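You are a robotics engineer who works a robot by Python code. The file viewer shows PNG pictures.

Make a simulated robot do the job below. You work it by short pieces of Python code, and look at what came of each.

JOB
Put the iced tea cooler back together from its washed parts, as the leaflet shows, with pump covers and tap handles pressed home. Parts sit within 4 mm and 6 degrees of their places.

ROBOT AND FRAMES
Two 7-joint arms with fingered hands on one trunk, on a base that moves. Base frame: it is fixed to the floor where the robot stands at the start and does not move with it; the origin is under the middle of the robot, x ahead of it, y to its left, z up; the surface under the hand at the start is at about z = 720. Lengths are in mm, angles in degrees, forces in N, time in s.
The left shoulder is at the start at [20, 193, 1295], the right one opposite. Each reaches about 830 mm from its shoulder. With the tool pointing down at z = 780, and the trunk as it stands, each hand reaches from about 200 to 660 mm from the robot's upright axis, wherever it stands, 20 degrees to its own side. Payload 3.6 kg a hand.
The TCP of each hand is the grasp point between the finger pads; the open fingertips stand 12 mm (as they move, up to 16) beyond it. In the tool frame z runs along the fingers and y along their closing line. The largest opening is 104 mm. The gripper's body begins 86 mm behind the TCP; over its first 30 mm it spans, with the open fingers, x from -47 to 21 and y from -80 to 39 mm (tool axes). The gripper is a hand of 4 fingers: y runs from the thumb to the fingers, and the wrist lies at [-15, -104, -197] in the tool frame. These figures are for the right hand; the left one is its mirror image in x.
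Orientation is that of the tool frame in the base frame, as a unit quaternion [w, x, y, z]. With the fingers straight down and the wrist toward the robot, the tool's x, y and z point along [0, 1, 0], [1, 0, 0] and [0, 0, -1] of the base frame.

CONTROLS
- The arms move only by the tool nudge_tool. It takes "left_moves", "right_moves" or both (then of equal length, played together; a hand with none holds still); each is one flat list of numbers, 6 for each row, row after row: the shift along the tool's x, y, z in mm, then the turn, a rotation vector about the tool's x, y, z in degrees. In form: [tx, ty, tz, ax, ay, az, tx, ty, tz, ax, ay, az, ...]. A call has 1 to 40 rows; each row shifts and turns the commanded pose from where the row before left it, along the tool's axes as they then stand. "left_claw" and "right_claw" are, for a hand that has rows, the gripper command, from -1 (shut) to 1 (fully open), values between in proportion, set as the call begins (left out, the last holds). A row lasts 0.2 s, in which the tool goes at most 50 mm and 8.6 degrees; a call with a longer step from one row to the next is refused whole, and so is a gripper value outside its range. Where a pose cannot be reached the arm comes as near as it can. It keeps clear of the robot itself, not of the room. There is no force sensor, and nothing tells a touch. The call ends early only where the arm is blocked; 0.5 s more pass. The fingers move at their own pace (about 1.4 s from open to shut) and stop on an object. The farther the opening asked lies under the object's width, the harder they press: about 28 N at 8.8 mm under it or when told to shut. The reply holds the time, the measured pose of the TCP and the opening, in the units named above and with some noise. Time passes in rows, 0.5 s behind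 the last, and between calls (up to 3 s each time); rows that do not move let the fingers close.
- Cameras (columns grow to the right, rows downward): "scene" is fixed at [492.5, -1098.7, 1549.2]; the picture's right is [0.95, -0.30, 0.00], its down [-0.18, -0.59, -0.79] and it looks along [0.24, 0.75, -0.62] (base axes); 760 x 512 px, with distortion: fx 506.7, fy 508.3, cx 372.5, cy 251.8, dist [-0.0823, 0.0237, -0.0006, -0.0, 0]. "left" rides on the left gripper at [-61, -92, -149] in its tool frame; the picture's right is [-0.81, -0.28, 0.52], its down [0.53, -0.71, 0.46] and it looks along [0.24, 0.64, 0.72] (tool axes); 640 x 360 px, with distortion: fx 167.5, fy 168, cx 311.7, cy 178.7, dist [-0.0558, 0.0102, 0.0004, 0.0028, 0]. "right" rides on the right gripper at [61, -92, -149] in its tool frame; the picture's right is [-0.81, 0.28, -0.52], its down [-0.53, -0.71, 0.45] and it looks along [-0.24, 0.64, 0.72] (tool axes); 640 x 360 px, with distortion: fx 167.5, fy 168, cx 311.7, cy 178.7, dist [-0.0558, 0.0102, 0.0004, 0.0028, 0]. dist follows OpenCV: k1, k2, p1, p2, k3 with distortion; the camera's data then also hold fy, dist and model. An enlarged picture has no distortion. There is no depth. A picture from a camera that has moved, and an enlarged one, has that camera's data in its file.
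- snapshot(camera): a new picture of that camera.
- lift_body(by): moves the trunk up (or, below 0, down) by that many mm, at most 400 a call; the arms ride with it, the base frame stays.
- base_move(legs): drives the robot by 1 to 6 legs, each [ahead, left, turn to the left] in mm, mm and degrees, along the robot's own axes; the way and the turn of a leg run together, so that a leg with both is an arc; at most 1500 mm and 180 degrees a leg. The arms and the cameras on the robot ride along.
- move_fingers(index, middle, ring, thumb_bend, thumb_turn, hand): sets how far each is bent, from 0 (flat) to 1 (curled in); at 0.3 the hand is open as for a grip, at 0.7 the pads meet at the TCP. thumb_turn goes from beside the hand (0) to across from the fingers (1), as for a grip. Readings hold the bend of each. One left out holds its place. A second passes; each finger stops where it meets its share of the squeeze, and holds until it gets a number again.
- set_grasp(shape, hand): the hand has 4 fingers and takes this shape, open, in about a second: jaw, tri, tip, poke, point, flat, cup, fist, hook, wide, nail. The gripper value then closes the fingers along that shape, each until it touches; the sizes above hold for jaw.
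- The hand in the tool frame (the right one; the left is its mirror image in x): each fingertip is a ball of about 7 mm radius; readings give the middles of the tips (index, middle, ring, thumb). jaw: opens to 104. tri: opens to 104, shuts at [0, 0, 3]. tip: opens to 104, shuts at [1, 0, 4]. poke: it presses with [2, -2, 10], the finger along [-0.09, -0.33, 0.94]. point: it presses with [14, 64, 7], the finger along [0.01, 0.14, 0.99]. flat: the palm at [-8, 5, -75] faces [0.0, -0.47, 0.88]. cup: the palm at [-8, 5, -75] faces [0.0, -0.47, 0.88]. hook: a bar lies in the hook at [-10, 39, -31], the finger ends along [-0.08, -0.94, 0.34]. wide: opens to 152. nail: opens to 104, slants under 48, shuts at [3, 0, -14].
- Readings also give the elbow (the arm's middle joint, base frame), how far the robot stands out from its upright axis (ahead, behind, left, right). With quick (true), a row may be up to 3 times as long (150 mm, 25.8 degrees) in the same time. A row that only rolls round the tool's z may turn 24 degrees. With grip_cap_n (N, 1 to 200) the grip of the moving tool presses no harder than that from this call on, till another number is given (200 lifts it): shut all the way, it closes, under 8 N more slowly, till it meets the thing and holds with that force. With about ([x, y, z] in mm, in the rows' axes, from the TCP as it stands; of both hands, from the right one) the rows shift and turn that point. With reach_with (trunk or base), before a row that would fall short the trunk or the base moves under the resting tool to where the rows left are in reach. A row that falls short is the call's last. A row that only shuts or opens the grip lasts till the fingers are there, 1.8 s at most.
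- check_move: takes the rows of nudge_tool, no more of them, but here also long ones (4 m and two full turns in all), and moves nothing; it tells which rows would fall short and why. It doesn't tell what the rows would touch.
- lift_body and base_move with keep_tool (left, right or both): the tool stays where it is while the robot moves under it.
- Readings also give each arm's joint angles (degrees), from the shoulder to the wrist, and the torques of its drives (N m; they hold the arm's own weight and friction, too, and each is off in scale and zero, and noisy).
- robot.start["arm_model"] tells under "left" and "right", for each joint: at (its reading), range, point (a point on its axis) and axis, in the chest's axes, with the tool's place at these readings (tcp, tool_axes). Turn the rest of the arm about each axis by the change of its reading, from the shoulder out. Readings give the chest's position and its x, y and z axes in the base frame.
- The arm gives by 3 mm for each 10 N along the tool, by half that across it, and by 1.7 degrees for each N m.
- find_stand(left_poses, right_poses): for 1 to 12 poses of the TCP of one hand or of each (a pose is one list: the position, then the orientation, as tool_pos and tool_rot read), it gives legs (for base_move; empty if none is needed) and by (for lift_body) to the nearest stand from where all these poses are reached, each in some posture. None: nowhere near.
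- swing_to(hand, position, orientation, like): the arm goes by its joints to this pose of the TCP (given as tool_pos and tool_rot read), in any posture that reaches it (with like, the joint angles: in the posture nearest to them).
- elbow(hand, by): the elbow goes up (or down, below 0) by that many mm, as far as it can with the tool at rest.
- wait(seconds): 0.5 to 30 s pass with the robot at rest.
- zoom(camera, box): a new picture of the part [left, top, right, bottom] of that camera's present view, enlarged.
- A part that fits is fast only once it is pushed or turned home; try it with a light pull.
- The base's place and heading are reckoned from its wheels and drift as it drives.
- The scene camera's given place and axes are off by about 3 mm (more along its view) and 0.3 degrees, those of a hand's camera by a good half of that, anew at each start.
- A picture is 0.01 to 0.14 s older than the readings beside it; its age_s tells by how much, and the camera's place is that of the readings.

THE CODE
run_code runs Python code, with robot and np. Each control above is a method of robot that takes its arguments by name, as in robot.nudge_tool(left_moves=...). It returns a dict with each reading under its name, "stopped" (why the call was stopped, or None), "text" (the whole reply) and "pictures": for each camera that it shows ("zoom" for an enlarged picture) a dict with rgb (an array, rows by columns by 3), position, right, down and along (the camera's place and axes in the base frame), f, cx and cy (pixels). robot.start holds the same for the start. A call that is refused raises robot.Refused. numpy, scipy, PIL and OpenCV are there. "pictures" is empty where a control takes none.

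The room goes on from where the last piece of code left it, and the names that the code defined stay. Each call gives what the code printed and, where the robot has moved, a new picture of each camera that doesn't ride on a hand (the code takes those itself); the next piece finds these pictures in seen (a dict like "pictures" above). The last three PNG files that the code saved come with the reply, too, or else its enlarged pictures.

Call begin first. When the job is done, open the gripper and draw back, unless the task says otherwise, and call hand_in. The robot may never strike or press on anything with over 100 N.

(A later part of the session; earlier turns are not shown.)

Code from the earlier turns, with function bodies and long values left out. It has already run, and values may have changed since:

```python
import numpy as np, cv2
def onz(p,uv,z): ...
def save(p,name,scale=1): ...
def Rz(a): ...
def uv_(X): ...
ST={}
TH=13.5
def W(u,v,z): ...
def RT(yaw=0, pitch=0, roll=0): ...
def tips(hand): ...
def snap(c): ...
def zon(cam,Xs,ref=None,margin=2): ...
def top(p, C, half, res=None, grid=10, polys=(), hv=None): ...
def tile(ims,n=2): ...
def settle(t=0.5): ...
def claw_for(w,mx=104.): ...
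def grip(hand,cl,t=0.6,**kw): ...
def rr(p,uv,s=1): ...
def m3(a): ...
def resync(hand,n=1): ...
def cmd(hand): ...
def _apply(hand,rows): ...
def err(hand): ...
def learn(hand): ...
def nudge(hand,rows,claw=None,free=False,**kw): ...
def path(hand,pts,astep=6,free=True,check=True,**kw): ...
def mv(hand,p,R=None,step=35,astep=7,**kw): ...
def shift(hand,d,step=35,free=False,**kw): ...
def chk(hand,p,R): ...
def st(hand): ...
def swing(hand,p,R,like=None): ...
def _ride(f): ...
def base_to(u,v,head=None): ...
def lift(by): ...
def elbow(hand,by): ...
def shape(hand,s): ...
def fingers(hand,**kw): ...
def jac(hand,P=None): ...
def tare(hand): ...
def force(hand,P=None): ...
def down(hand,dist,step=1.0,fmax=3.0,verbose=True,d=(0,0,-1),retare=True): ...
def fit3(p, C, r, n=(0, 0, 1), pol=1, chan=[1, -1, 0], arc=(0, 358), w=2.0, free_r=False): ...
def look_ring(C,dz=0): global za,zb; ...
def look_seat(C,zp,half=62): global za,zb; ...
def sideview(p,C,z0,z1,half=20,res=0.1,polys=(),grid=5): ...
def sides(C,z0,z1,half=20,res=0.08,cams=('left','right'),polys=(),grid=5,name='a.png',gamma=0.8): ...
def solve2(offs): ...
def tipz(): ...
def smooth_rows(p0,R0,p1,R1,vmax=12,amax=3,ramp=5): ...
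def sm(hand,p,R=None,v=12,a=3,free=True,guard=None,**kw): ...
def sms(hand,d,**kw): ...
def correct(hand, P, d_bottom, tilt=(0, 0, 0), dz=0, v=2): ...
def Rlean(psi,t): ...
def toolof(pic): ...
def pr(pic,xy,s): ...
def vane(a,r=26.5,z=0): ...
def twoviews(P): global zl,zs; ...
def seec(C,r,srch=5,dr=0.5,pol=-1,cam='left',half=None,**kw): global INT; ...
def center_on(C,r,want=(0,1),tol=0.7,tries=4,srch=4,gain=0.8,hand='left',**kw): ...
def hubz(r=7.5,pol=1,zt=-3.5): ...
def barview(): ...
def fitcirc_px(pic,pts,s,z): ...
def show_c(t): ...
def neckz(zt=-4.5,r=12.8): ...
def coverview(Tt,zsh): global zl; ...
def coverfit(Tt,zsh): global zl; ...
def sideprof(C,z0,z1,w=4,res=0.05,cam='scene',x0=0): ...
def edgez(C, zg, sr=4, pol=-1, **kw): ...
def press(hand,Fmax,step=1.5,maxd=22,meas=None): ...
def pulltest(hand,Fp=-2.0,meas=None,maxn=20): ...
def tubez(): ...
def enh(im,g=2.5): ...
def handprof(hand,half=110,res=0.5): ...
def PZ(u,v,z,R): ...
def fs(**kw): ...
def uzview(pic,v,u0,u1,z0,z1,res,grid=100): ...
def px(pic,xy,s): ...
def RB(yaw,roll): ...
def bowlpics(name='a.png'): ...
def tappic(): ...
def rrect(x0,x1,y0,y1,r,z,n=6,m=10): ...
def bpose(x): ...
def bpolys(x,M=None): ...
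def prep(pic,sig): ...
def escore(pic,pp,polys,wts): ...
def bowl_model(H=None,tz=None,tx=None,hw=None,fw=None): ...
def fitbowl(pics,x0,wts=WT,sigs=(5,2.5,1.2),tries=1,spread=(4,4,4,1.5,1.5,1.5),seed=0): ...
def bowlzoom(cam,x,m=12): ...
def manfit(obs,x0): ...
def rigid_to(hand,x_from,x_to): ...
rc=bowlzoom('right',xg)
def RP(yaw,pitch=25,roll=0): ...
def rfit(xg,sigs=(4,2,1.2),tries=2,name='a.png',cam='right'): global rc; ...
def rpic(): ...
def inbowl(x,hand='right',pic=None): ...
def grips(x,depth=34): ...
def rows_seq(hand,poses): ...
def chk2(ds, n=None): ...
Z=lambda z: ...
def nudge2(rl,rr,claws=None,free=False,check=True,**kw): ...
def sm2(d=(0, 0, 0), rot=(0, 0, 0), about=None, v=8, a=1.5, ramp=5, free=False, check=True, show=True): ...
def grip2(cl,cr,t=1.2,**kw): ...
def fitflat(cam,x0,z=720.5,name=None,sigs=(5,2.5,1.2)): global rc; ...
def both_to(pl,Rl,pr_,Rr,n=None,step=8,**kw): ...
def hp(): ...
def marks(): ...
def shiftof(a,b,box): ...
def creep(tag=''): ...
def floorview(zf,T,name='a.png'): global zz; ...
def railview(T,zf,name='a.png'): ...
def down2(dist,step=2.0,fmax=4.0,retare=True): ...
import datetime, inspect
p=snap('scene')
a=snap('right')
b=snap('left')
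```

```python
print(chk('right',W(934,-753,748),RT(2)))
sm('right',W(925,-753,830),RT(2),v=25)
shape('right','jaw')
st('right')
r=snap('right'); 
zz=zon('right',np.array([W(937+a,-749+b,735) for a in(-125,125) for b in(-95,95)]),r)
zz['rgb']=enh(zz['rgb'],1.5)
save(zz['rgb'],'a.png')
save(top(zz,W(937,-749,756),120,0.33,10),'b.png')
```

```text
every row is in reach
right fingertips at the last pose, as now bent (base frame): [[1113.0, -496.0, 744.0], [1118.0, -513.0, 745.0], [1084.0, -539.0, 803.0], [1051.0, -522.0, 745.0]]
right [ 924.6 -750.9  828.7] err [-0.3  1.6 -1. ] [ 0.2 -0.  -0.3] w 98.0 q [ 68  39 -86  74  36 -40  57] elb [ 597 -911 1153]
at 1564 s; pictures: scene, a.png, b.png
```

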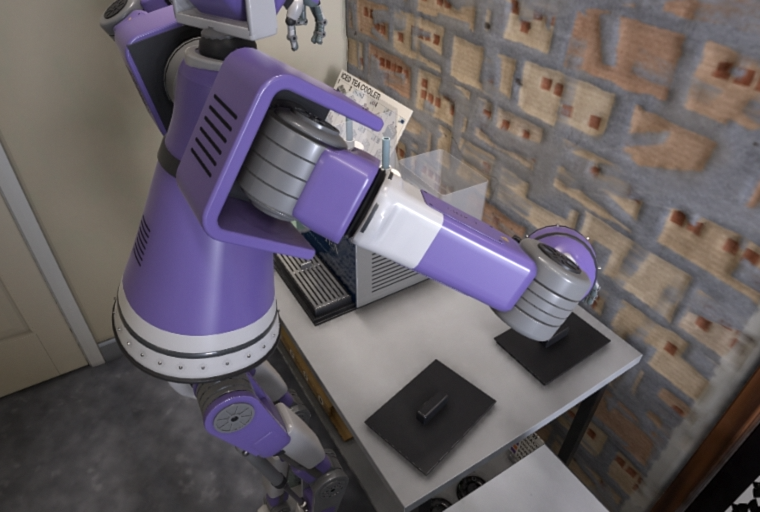

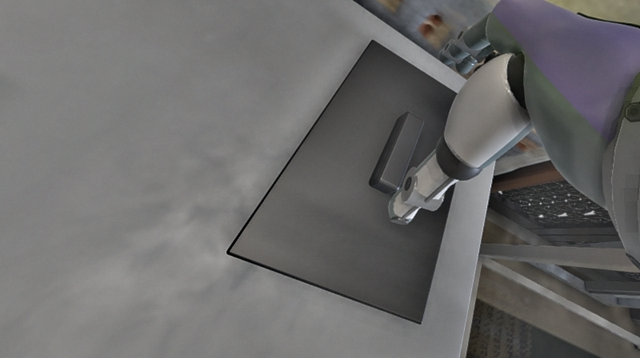

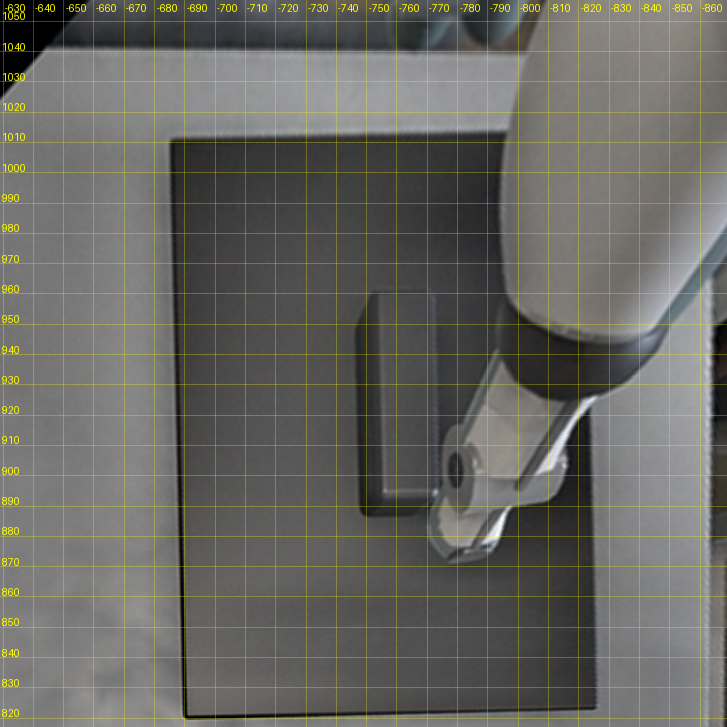

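```python
shape('right','tri')
print(chk('right',W(926.5,-760.5,749),RT(1.5)))
sm('right',W(926.5,-760.5,785),RT(1.5),v=12)
zz=zon('right',np.array([W(926+a,-762+b,745) for a in(-70,70) for b in(-40,40)])); zz['rgb']=enh(zz['rgb'],1.5); i1=zz['rgb']
sm('right',W(926.5,-760.5,752),RT(1.5),v=8)
tare('right'); down('right',3,step=1.5,fmax=3)
zz=zon('right',np.array([W(926+a,-762+b,745) for a in(-70,70) for b in(-40,40)])); zz['rgb']=enh(zz['rgb'],1.5)
save(tile([i1,zz['rgb']],1),'a.png'); st('right'); tips('right')
```

```text
every row is in reach
right fingertips at the last pose, as now bent (base frame): [[1132.0, -499.0, 746.0], [1138.0, -517.0, 745.0], [1078.0, -549.0, 804.0], [1022.0, -538.0, 747.0]]
  cmd z 750.4 z 749.9 err [ 0.1  0.1 -0.5] F [-0.9  0.1  1.1]
  cmd z 748.9 z 749.6 err [ 0.4 -1.9  0.7] F [-2.8 -0.8  4.3]
right [ 926.8 -762.5  749.6] err [ 0.4 -1.9  0.7] [ 0.3 -0.   0.1] w 98.1 q [ 63  30 -87  53  35 -27  54] elb [ 601 -865 1116]
at 1573 s; pictures: scene, a.png
```

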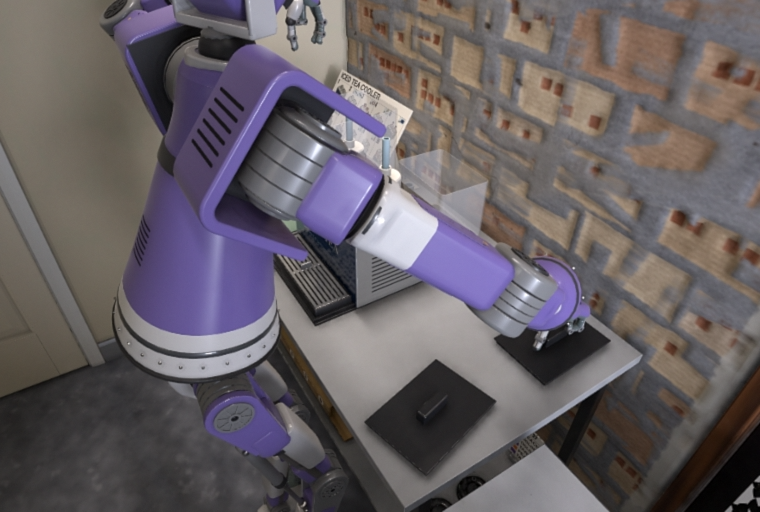

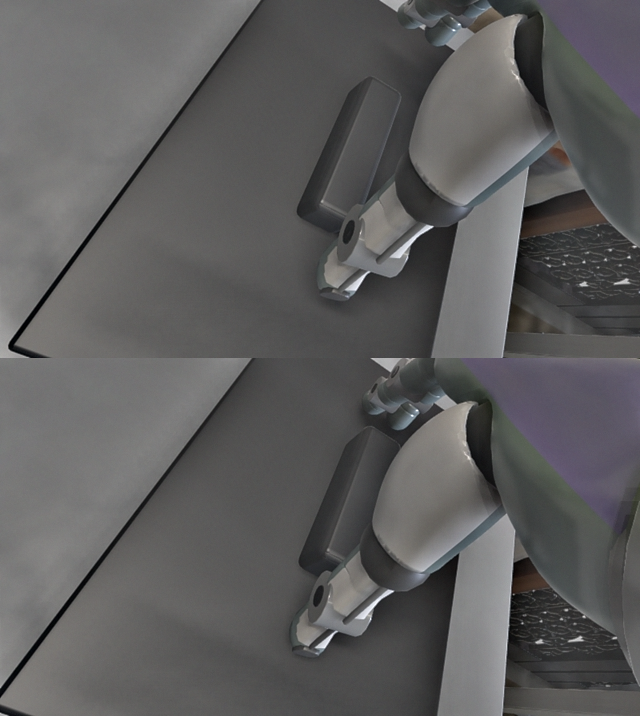

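```python
sm('right',W(926.5,-760.5,753),RT(1.5),v=6)
grip('right',claw_for(78),0.8,grip_cap_n=12)
grip('right',-1,1.2,grip_cap_n=12)
def lidz():
    zz=zon('right',np.array([cmd('right')[0]+W(a,b,-18) for a in(-115,115) for b in(-85,85)])); zz['rgb']=enh(zz['rgb'],1.5); return zz
z0=lidz(); tare('right')
sm('right',W(926.5,-760.5,761),RT(1.5),v=4); settle(0.5); print(uv_(force('right')))
z1=lidz(); save(tile([z0['rgb'],z1['rgb']],1),'a.png'); st('right')
```

```text
grip 80.3 [[7.9, 46.1, 4.3], [-8.9, 45.8, 4.7], [-24.9, -7.0, -54.7], [0.0, -46.8, 2.7]]
grip 67.1 [[8.2, 35.6, 3.0], [-9.3, 35.1, 4.1], [-24.1, -5.2, -65.4], [0.3, -45.1, 3.0]]
[-0.2 -0.3 -1.2]
right [ 925.9 -759.6  760.5] err [-0.6  0.8 -0.5] [ 0.3 -0.   0.1] w 67.4 q [ 64  32 -87  57  35 -29  55] elb [ 601 -875 1117]
at 1581 s; pictures: scene, a.png
```

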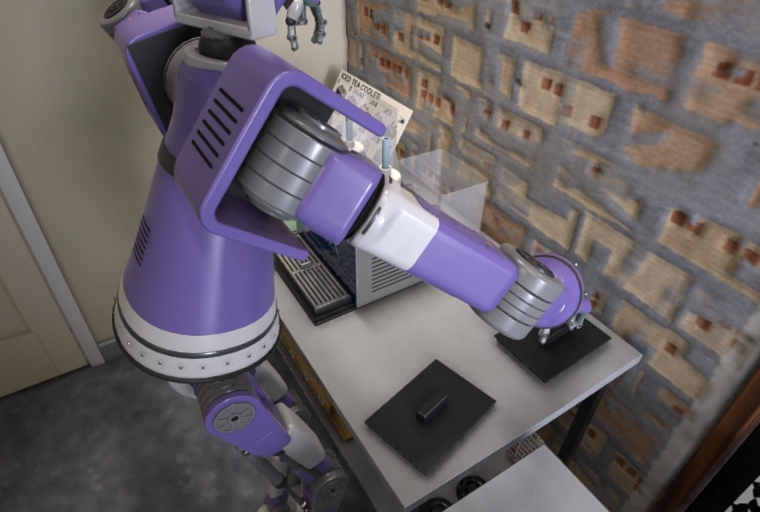

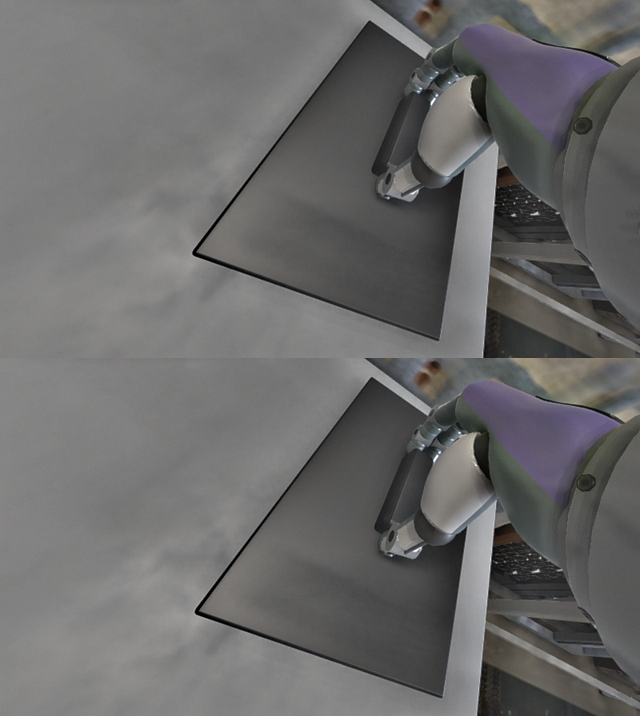

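```python
sm('right',W(850,-832,761),RT(1.5),v=10)
z1=lidz(); 
tare('right'); sm('right',W(850,-832,756),RT(1.5),v=4); down('right',3,step=1.5,fmax=3,retare=False)
z2=lidz(); save(tile([z1['rgb'],z2['rgb']],1),'a.png'); st('right')
```

```text
cmd z 754.5 z 756.1 err [-0.5 -0.7  1.6] F [ 2.   0.7 -2.4]
  cmd z 753.0 z 754.2 err [ 0.8 -0.5  1.2] F [ 0.2  0.3 -0.2]
right [ 851.  -832.6  754.2] err [ 0.8 -0.5  1.2] [-0.  -0.2  0.1] w 64.1 q [ 56  49 -85  75  24 -28  64] elb [ 538 -948 1128]
at 1588 s; pictures: scene, a.png
```

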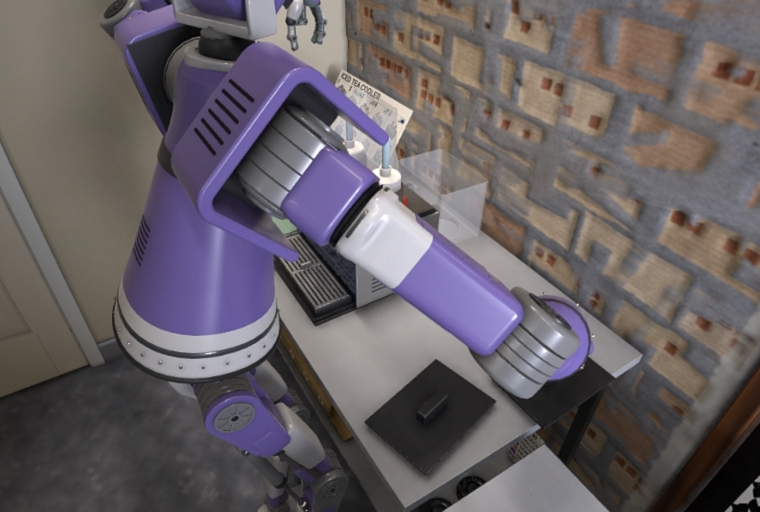

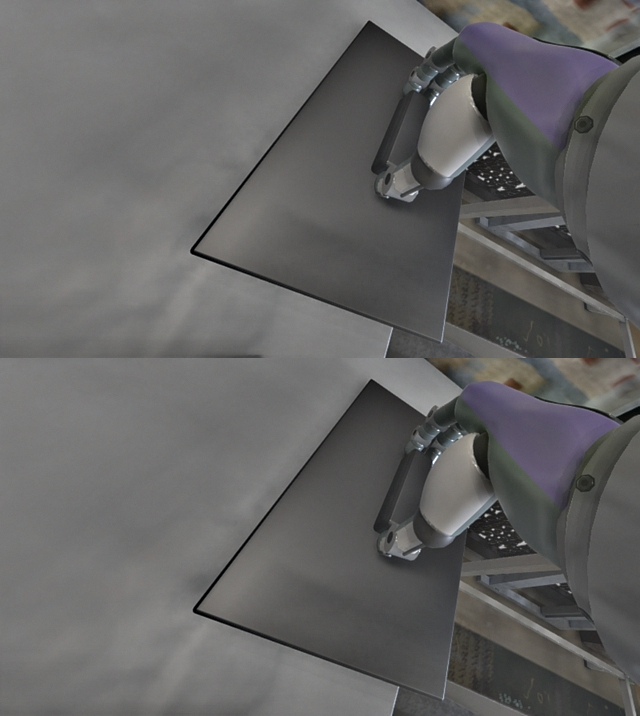

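```python
down('right',1.5,step=1.5,fmax=3,retare=False)
grip('right',claw_for(76),0.6); grip('right',claw_for(96),0.6)
sm('right',W(850,-832,800),RT(1.5),v=10)
sm('right',W(830,-760,900),RT(20),v=25)
r=snap('right'); save(enh(r['rgb'],1.5),'a.png',1.5); st('right')
```

```text
cmd z 751.5 z 751.7 err [-0.3 -0.2  0.2] F [ 0.6  0.9 -0.3]
grip 76.0 [[7.6, 44.8, 4.9], [-8.6, 45.3, 4.4], [-24.2, -7.2, -55.6], [0.1, -45.8, 3.1]]
grip 95.5 [[8.8, 54.7, 4.6], [-9.3, 54.8, 4.1], [-24.2, -7.2, -55.6], [-0.4, -56.0, 3.0]]
right [ 829.8 -760.2  900.9] err [-0.2 -0.2  0.8] [0.1 0.2 0. ] w 95.5 q [ 73  60 -89 105  43 -40  44] elb [ 537 -991 1204]
at 1597 s; pictures: scene, a.png
```

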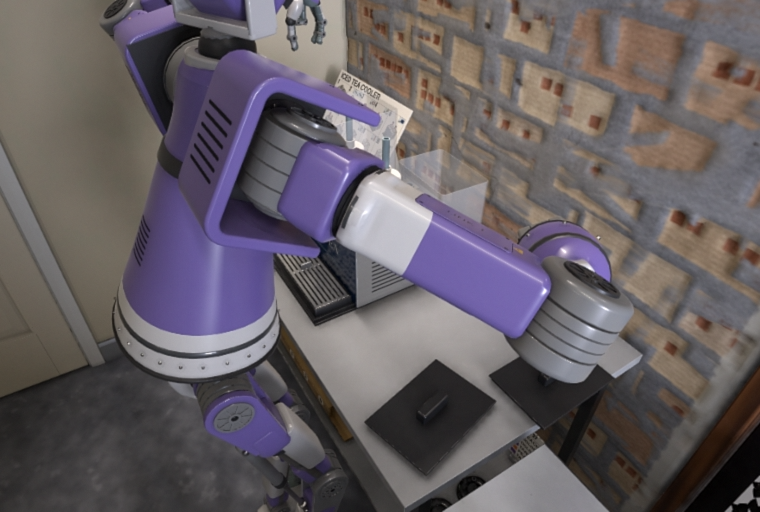

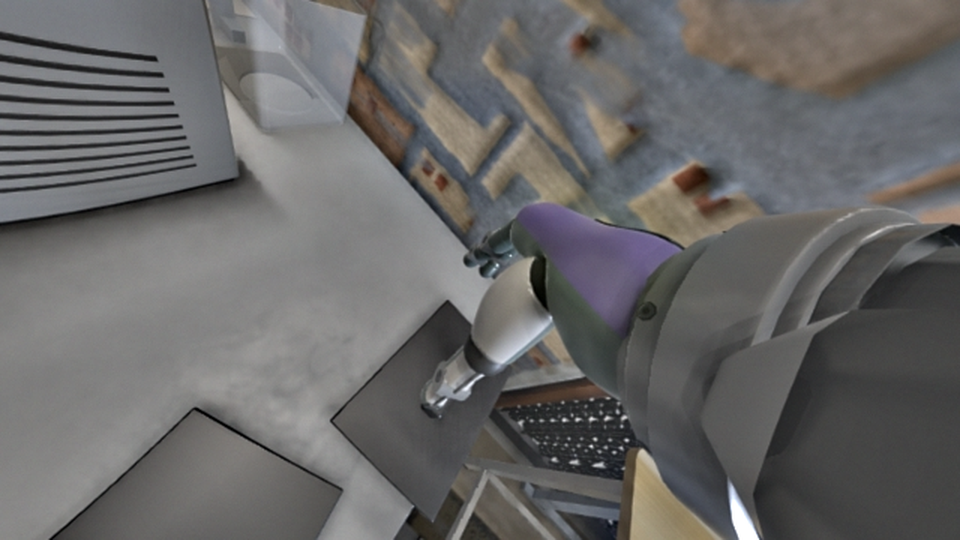

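```python
sm('right',W(830,-760,960),RT(20),v=25)
base_to(378,-440); print(ST['stopped'])
st('right'); st('left')
print(np.round(Rz(-TH)@RB(0,35),2)); print(np.round(Rz(-TH)@RT(90,0,0),2)); print(np.round(Rz(-TH)@RT(0),2))
for ro in (0,15,25,35):
    print(ro, chk('right',W(985,-372,872),RB(0,ro))[:200] if chk('right',W(985,-372,872),RB(0,ro)) else '')
```

```text
base [ 377.9 -438.4] 13.2
None
right [ 849.2 -657.6  959.5] err [ 0.9  0.8 -0.9] [0.1 0.2 0. ] w 95.5 q [ 78  64 -86 111  50 -46  40] elb [ 549 -898 1227]
left [ 707.9  -16.  1229.8] err [ 0.5 -1.6 -0. ] [-0.2  0.1 -0.2] w 50.9 q [113 101 -70 127  81 -89  43] elb [ 367   67 1296]
[[-0.8  0.   0.6]
 [ 0.   1.  -0. ]
 [-0.6  0.  -0.8]]
[[-1. -0.  0.]
 [-0.  1.  0.]
 [ 0.  0. -1.]]
[[-0.  1.  0.]
 [ 1. -0.  0.]
 [ 0.  0. -1.]]
0 right hand would fall short: row 8, 9 (row 8: the arm is stretched; short by 19.0 mm and 4.0 degrees; the last pose is in reach with the trunk moved by -100.0 mm; with reach_with the robot looks for a
15 right hand would fall short: row 9 (row 9: the arm is stretched; short by 12.0 mm and 3.0 degrees; the last pose is in reach with the trunk moved by -100.0 mm; with reach_with the robot looks for a pl
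25 every row is in reach
right fingertips at the last pose, as now bent (base frame): [[1026.0, -79.0, 863.0], [1042.0, -75.0, 871.0], [1046.0, -138.0, 932.0], [1060.0, -185.0, 868.0]]
35 every row is in reach
right fingertips at the last pose, as now bent (base frame): [[1028.0, -79.0, 862.0], [1042.0, -75.0, 873.0], [1036.0, -141.0, 931.0], [1060.0, -185.0, 868.0]]
at 1600 s; pictures: scene
```

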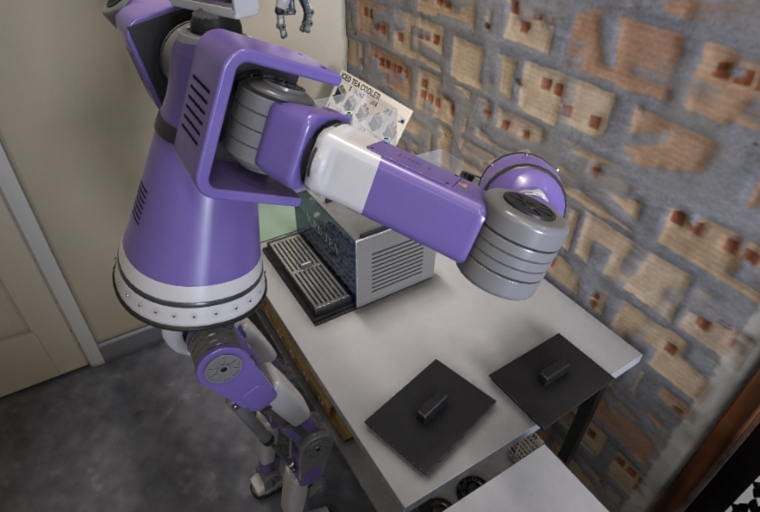

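```python
grip('right',claw_for(56),0.6)
print(chk('right',W(960,-520,950),RB(0,25)))
sm('right',W(960,-520,950),RB(0,25),v=15,a=4); st('right')
r=snap('right'); save(enh(r['rgb'],1.5),'b.png',1.5)
x2=fitflat('right',[983,-285,720.5,0,0,-90],name='a.png')
```

```text
grip 56.0 [[7.8, 34.2, 3.9], [-8.9, 34.8, 4.4], [-24.9, -7.8, -54.6], [-0.1, -35.9, 2.8]]
every row is in reach
right fingertips at the last pose, as now bent (base frame): [[1042.0, -248.0, 942.0], [1057.0, -245.0, 949.0], [1057.0, -288.0, 1009.0], [1065.0, -316.0, 946.0]]
right [ 962.1 -518.7  947.4] err [ 1.6  1.  -1.9] [ 0.3  0.3 -0.1] w 56.0 q [ 83  34 -87  73 101 -38 -72] elb [ 660 -782 1202]
right [976.1, -300.8, 720.5, 0.0, 0.0, -91.1] 2.73
at 1607 s; pictures: scene, b.png, a.png
```

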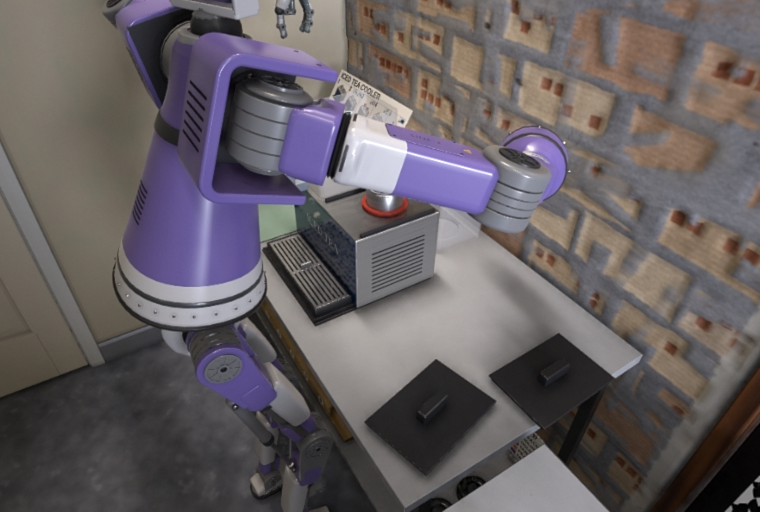

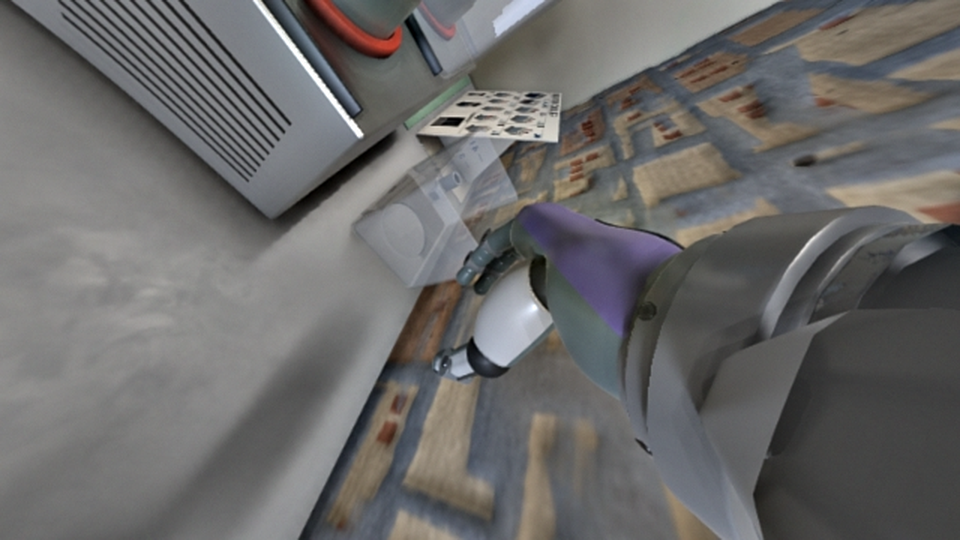

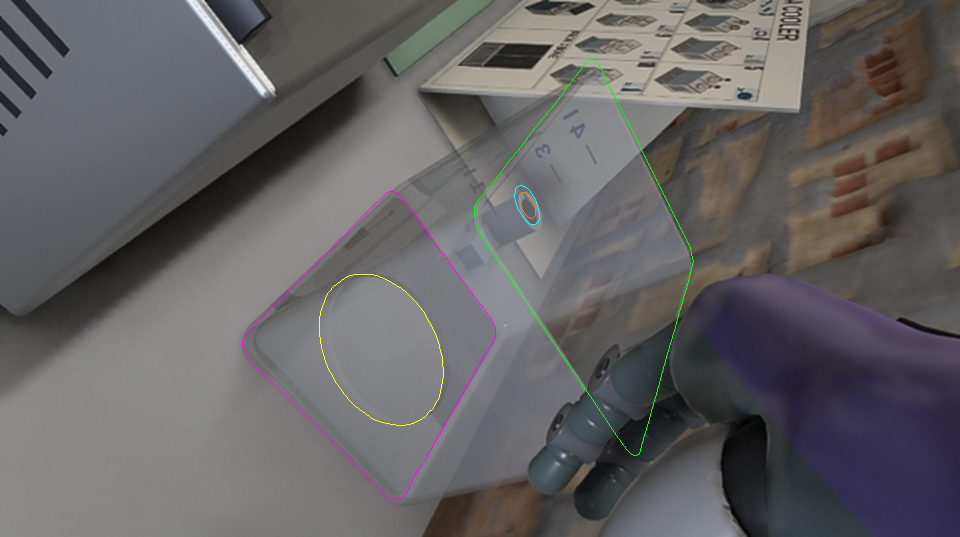

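```python
print('cooler corner',uv_(onz(rc,(273/1.5,95/1.5),920.5)), 'wall',uv_(onz(rc,(440/1.5,510/1.5),720)))
sm('right',W(970,-440,950),RB(0,25),v=12,a=4); st('right')
x2=fitflat('right',x2,name='a.png')
e=dict(rc); e['rgb']=enh(rc['rgb'],2.0); save(e['rgb'],'b.png',1.5)
```

```text
cooler corner [ 833.1 -455.2  920.5] wall [1077.  -362.8  720. ]
right [ 969.6 -439.7  949.9] err [-0.3  0.2 -0.1] [-0.2  0.1 -0.1] w 56.0 q [ 85  23 -91  68  95 -36 -62] elb [ 688 -725 1205]
right [977.8, -296.6, 720.5, 0.0, 0.0, -92.4] 3.21
at 1610 s; pictures: scene, a.png, b.png
```

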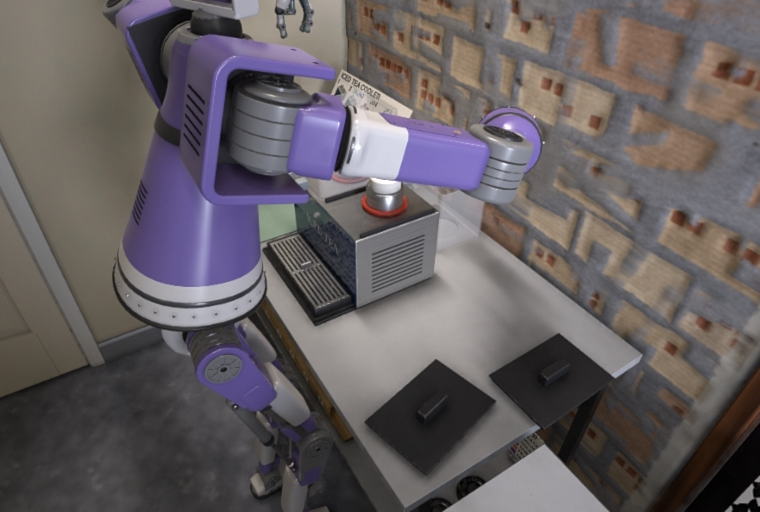

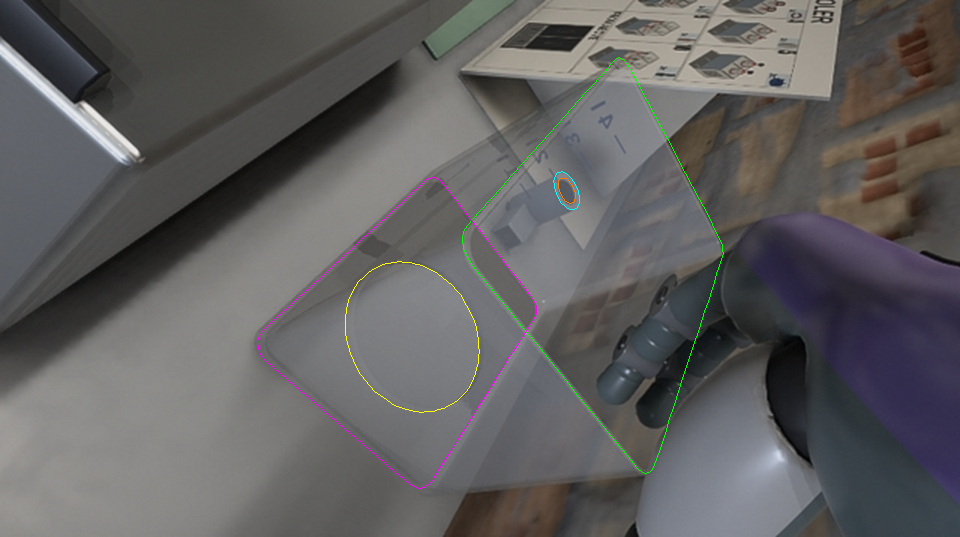

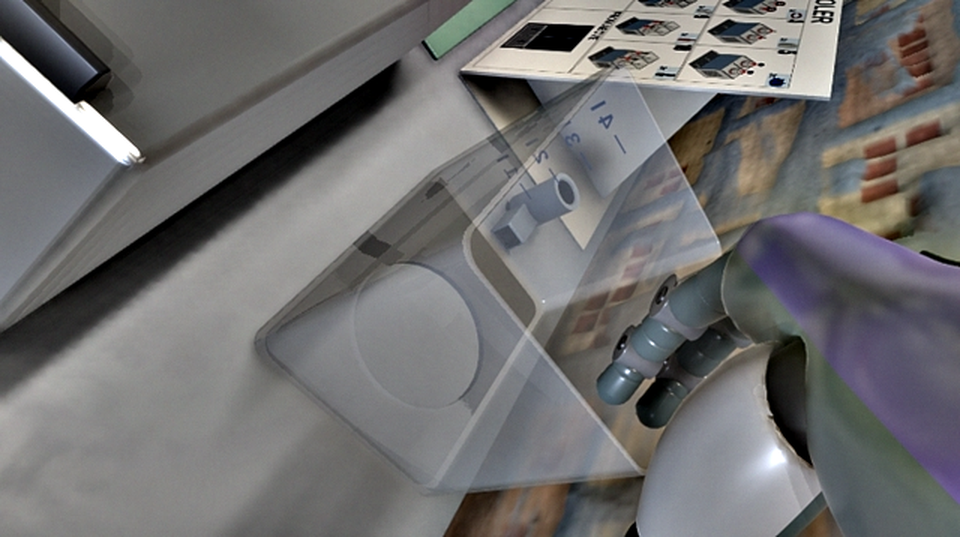

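```python
Rb2=RB(-1.5,25)
sm('right',W(974,-384,935),Rb2,v=10)
x2=fitflat('right',x2,name='a.png')
C,Rb=bpose(x2); G=uv_(C+Rb@np.array([87.4,0,152])); print(G); st('right')
```

```text
right [977.4, -297.0, 720.5, 0.0, 0.0, -92.3] 3.11
[ 973.9 -384.4  872.5]
right [ 973.8 -384.2  936.7] err [-0.2 -0.2  1.4] [0.1 0.  0.2] w 56.0 q [ 85  13 -93  60  93 -33 -58] elb [ 696 -674 1200]
at 1613 s; pictures: scene, a.png
```

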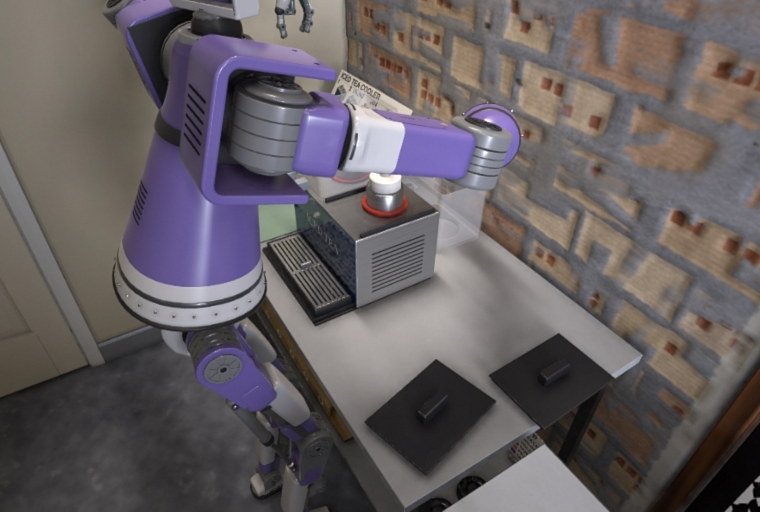

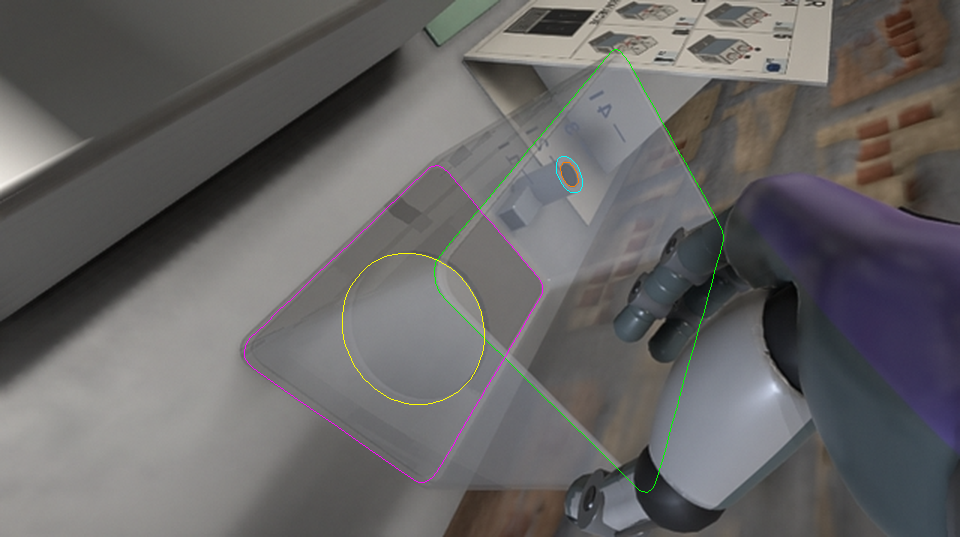

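```python
Rb2=RB(-2,25)
sm('right',W(974,-384,895),Rb2,v=8); st('right')
sm('right',W(974,-384,875),Rb2,v=6); st('right')
grip('right',claw_for(16),0.8,grip_cap_n=14); grip('right',-1,1.0,grip_cap_n=14); st('right')
x=fitflat('right',x2,name='a.png')
print(chk('right',W(960,-720,877),Rb2))
```

```text
right [ 974.8 -384.4  894.2] err [ 0.7 -0.3 -0.7] [0.1 0.1 0.2] w 56.0 q [ 80  11 -91  53  94 -32 -64] elb [ 690 -660 1170]
right [ 973.4 -384.8  873.3] err [-0.5 -0.7 -1.5] [ 0.1  0.  -0.2] w 56.0 q [ 77   9 -90  50  94 -30 -68] elb [ 684 -650 1161]
grip 17.2 [[7.2, 14.9, 4.2], [-9.4, 15.0, 3.5], [-24.9, -7.8, -54.6], [-0.4, -16.0, 2.8]]
grip 4.0 [[9.3, 9.7, 2.4], [-9.5, 8.8, 4.3], [-25.1, -5.3, -64.6], [0.2, -3.7, 2.0]]
right [ 973.4 -384.5  873.1] err [-0.5 -0.4 -1.7] [-0.1  0.1 -0.1] w 4.0 q [ 77   9 -90  50  94 -30 -68] elb [ 684 -650 1161]
right [976.0, -297.9, 720.5, 0.0, 0.0, -91.6] 2.71
every row is in reach
right fingertips at the last pose, as now bent (base frame): [[1094.0, -468.0, 871.0], [1111.0, -465.0, 878.0], [1099.0, -482.0, 947.0], [1104.0, -480.0, 875.0]]
at 1622 s; pictures: scene, a.png
```

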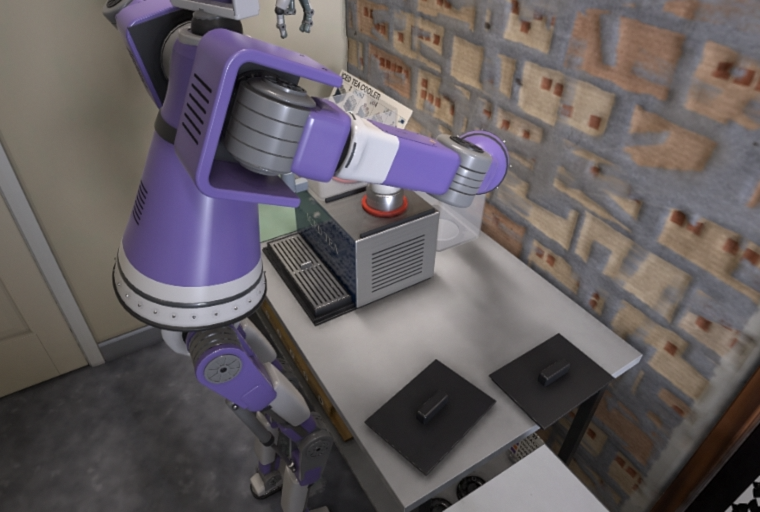

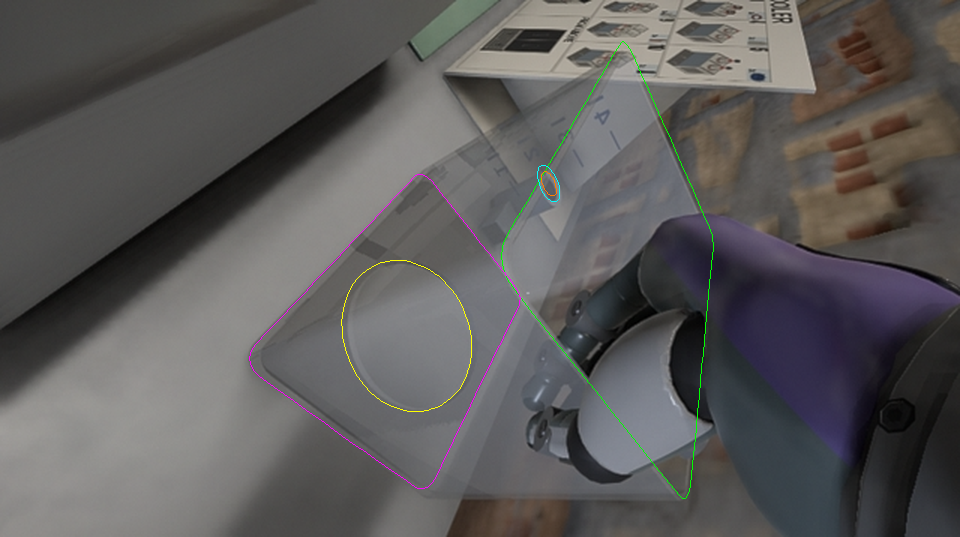

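```python
tare('right')
sm('right',W(974,-384,878),Rb2,v=3); print(uv_(force('right')))
sm('right',W(970,-444,878),Rb2,v=5); print(uv_(force('right'))); st('right')
x=rfit(np.array([974,-357,722,0,0,-92]))
```

```text
[ 1.6  1.1 -3.2]
[ 2.3  1.  -4.4]
right [ 969.6 -445.4  878.2] err [-0.3 -1.2  0.2] [ 0.1  0.1 -0.2] w 3.4 q [ 77  19 -89  58  97 -31 -70] elb [ 676 -705 1162]
bowl [975.0, -354.4, 719.5, -1.4, 0.3, -93.6] 2.63
lowest 716.9
at 1627 s; pictures: scene, a.png
```

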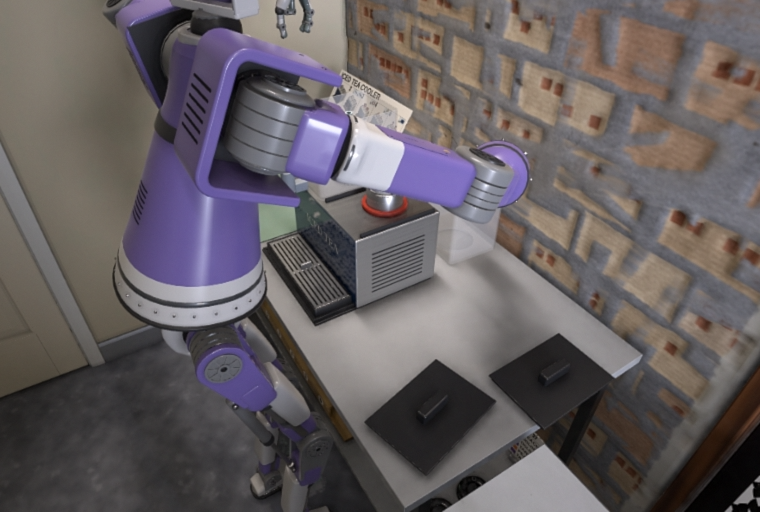

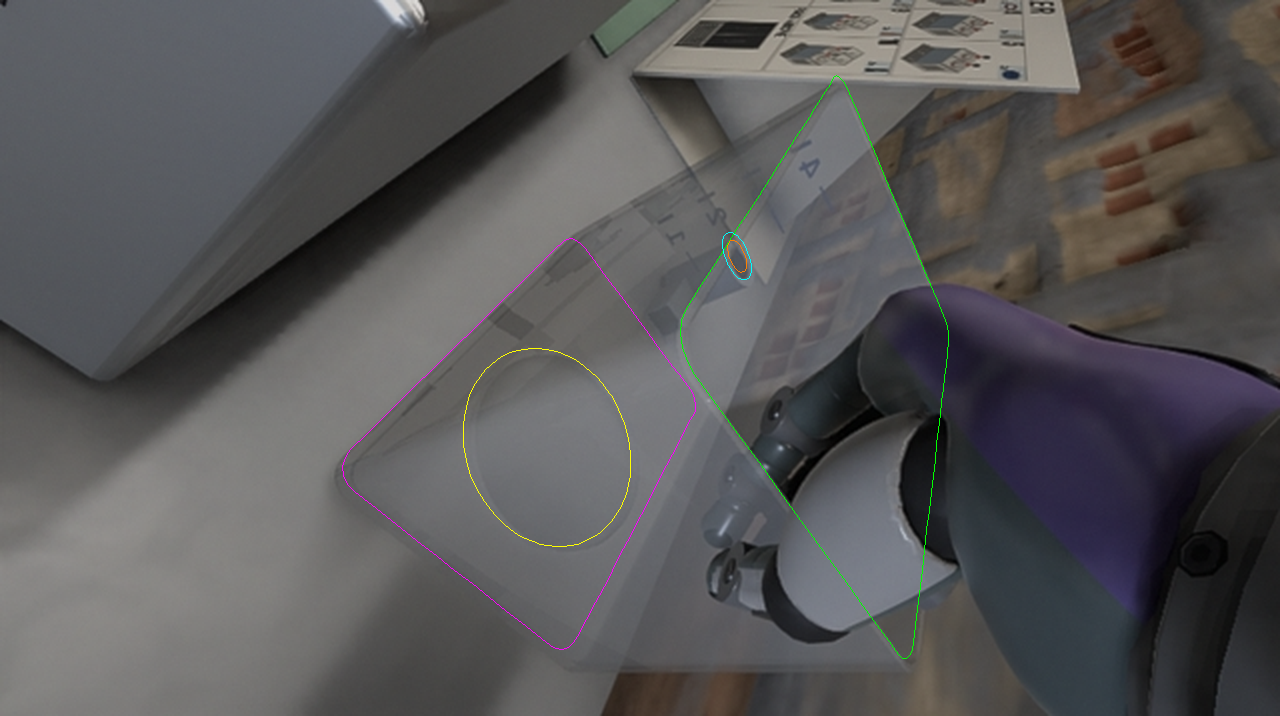

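```python
sm('right',W(945,-570,878),Rb2,v=7); print(uv_(force('right'))); st('right')
x=rfit(np.array([958,-483,722,0,0,-97]),name='b.png')
```

```text
[ 2.5  2.1 -5.8]
right [ 946.4 -570.7  877.2] err [ 1.3 -0.6 -0.7] [ 0.1  0.1 -0.2] w 2.8 q [ 74  38 -86  69 105 -33 -84] elb [ 632 -798 1167]
bowl [956.2, -485.1, 721.1, -1.4, -0.4, -98.4] 2.73
lowest 718.2
at 1632 s; pictures: scene, b.png
```

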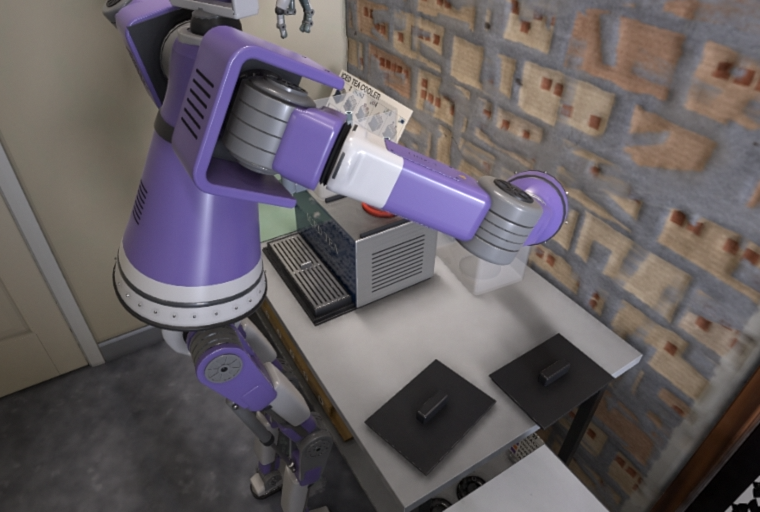

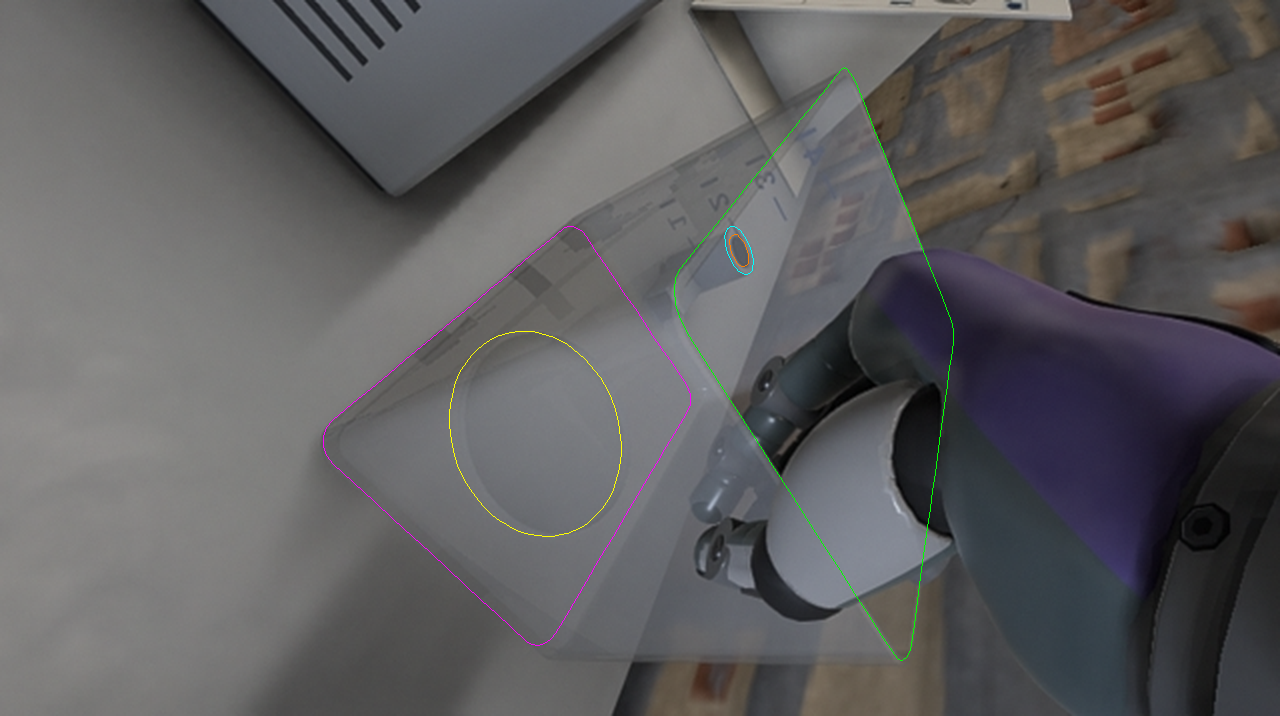

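```python
print([ (j['range']) for j in robot.start['arm_model']['right']['joints']] if 'joints' in robot.start['arm_model']['right'] else robot.start['arm_model']['right'])
print(chk('right',W(948,-712,878),Rb2))
print(chk('right',W(948,-712,878),RB(-6,25)))
```

```text
{'at': [91.3, 27.79, -63.09, 90.68, -130.71, 90.42, -127.41], 'range': [[-66.0, 170.0], [-23.0, 147.0], [-147.0, 147.0], [2.0, 144.0], [-164.0, 164.0], [-115.0, 115.0], [-172.0, 172.0]], 'point': [[20.0, -124.6, 0.0], [20.0, -192.6, 0.0], [102.8, -236.2, 1.9], [307.8, -315.1, 19.7], [370.1, -255.2, 63.0], [447.4, -99.6, 153.4], [488.8, -99.6, 117.2]], 'axis': [[0.0, -1.0, 0.0], [0.0227, 0.0, -0.9997], [0.8844, -0.4662, 0.02], [-0.2312, -0.4005, 0.8867], [0.3948, 0.7944, 0.4617], [-0.5233, 0.6074, -0.5977], [0.7523, -0.0002, -0.6588]], 'slides': [False, False, False, False, False, False, False], 'tcp': [589.9, -84.7, -18.3], 'tool_axes': [[0.0001, 1.0, -0.0001], [0.9789, -0.0001, 0.2043], [0.2043, -0.0002, -0.9789]]}
every row is in reach
right fingertips at the last pose, as now bent (base frame): [[1081.0, -464.0, 873.0], [1097.0, -462.0, 879.0], [1084.0, -476.0, 949.0], [1090.0, -476.0, 877.0]]
every row is in reach
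right fingertips at the last pose, as now bent (base frame): [[1081.0, -463.0, 873.0], [1098.0, -463.0, 879.0], [1084.0, -476.0, 949.0], [1090.0, -476.0, 877.0]]
at 1632 s; pictures: scene
```

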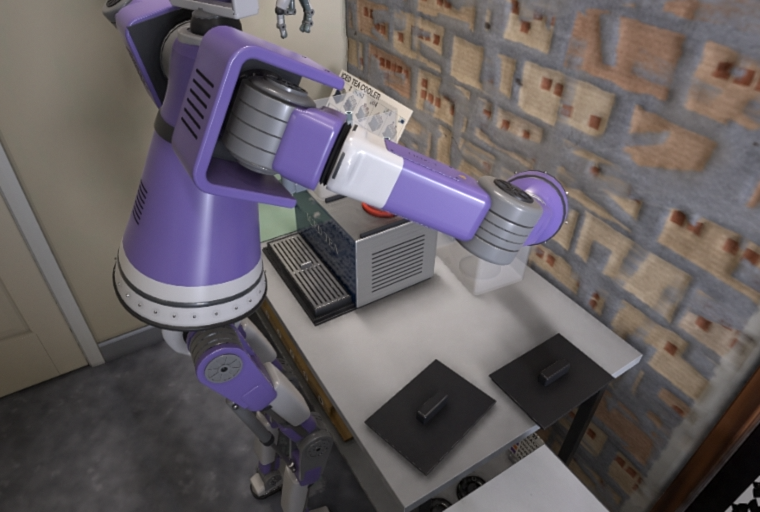

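```python
sm('right',W(950,-712,878),Rb2,v=7); st('right')
sm('right',W(950,-712,874.5),Rb2,v=3); print(uv_(force('right')))
x=rfit(np.array([955,-625,721,0,0,-94]),name='b.png')
grip('right',claw_for(14),0.6); grip('right',claw_for(56),0.8)
sm('right',W(950,-712,945),Rb2,v=10); st('right')
x2=fitflat('right',x,name='a.png')
```

```text
right [ 949.3 -711.7  876.6] err [-0.6  0.3 -1.3] [-0.   0.1 -0.2] w 2.8 q [  69   44  -73   54  120  -48 -111] elb [ 605 -829 1167]
[ 4.6  0.3 -7.7]
bowl [965.1, -620.2, 716.8, 0.5, -0.7, -96.2] 2.81
lowest 715.8
grip 14.9 [[9.3, 13.7, 4.2], [-8.8, 13.7, 4.7], [-24.4, -7.4, -56.0], [0.5, -15.8, 3.4]]
grip 54.3 [[8.9, 34.8, 4.3], [-8.6, 34.3, 3.7], [-24.4, -7.4, -56.0], [0.2, -36.9, 2.8]]
right [ 949.4 -712.4  946.1] err [-0.5 -0.4  1. ] [ 0.1 -0.1 -0.3] w 54.3 q [  76   51  -76   66  116  -50 -100] elb [ 596 -855 1202]
right [958.9, -627.2, 720.5, 0.0, 0.0, -95.9] 3.25
at 1646 s; pictures: scene, b.png, a.png
```

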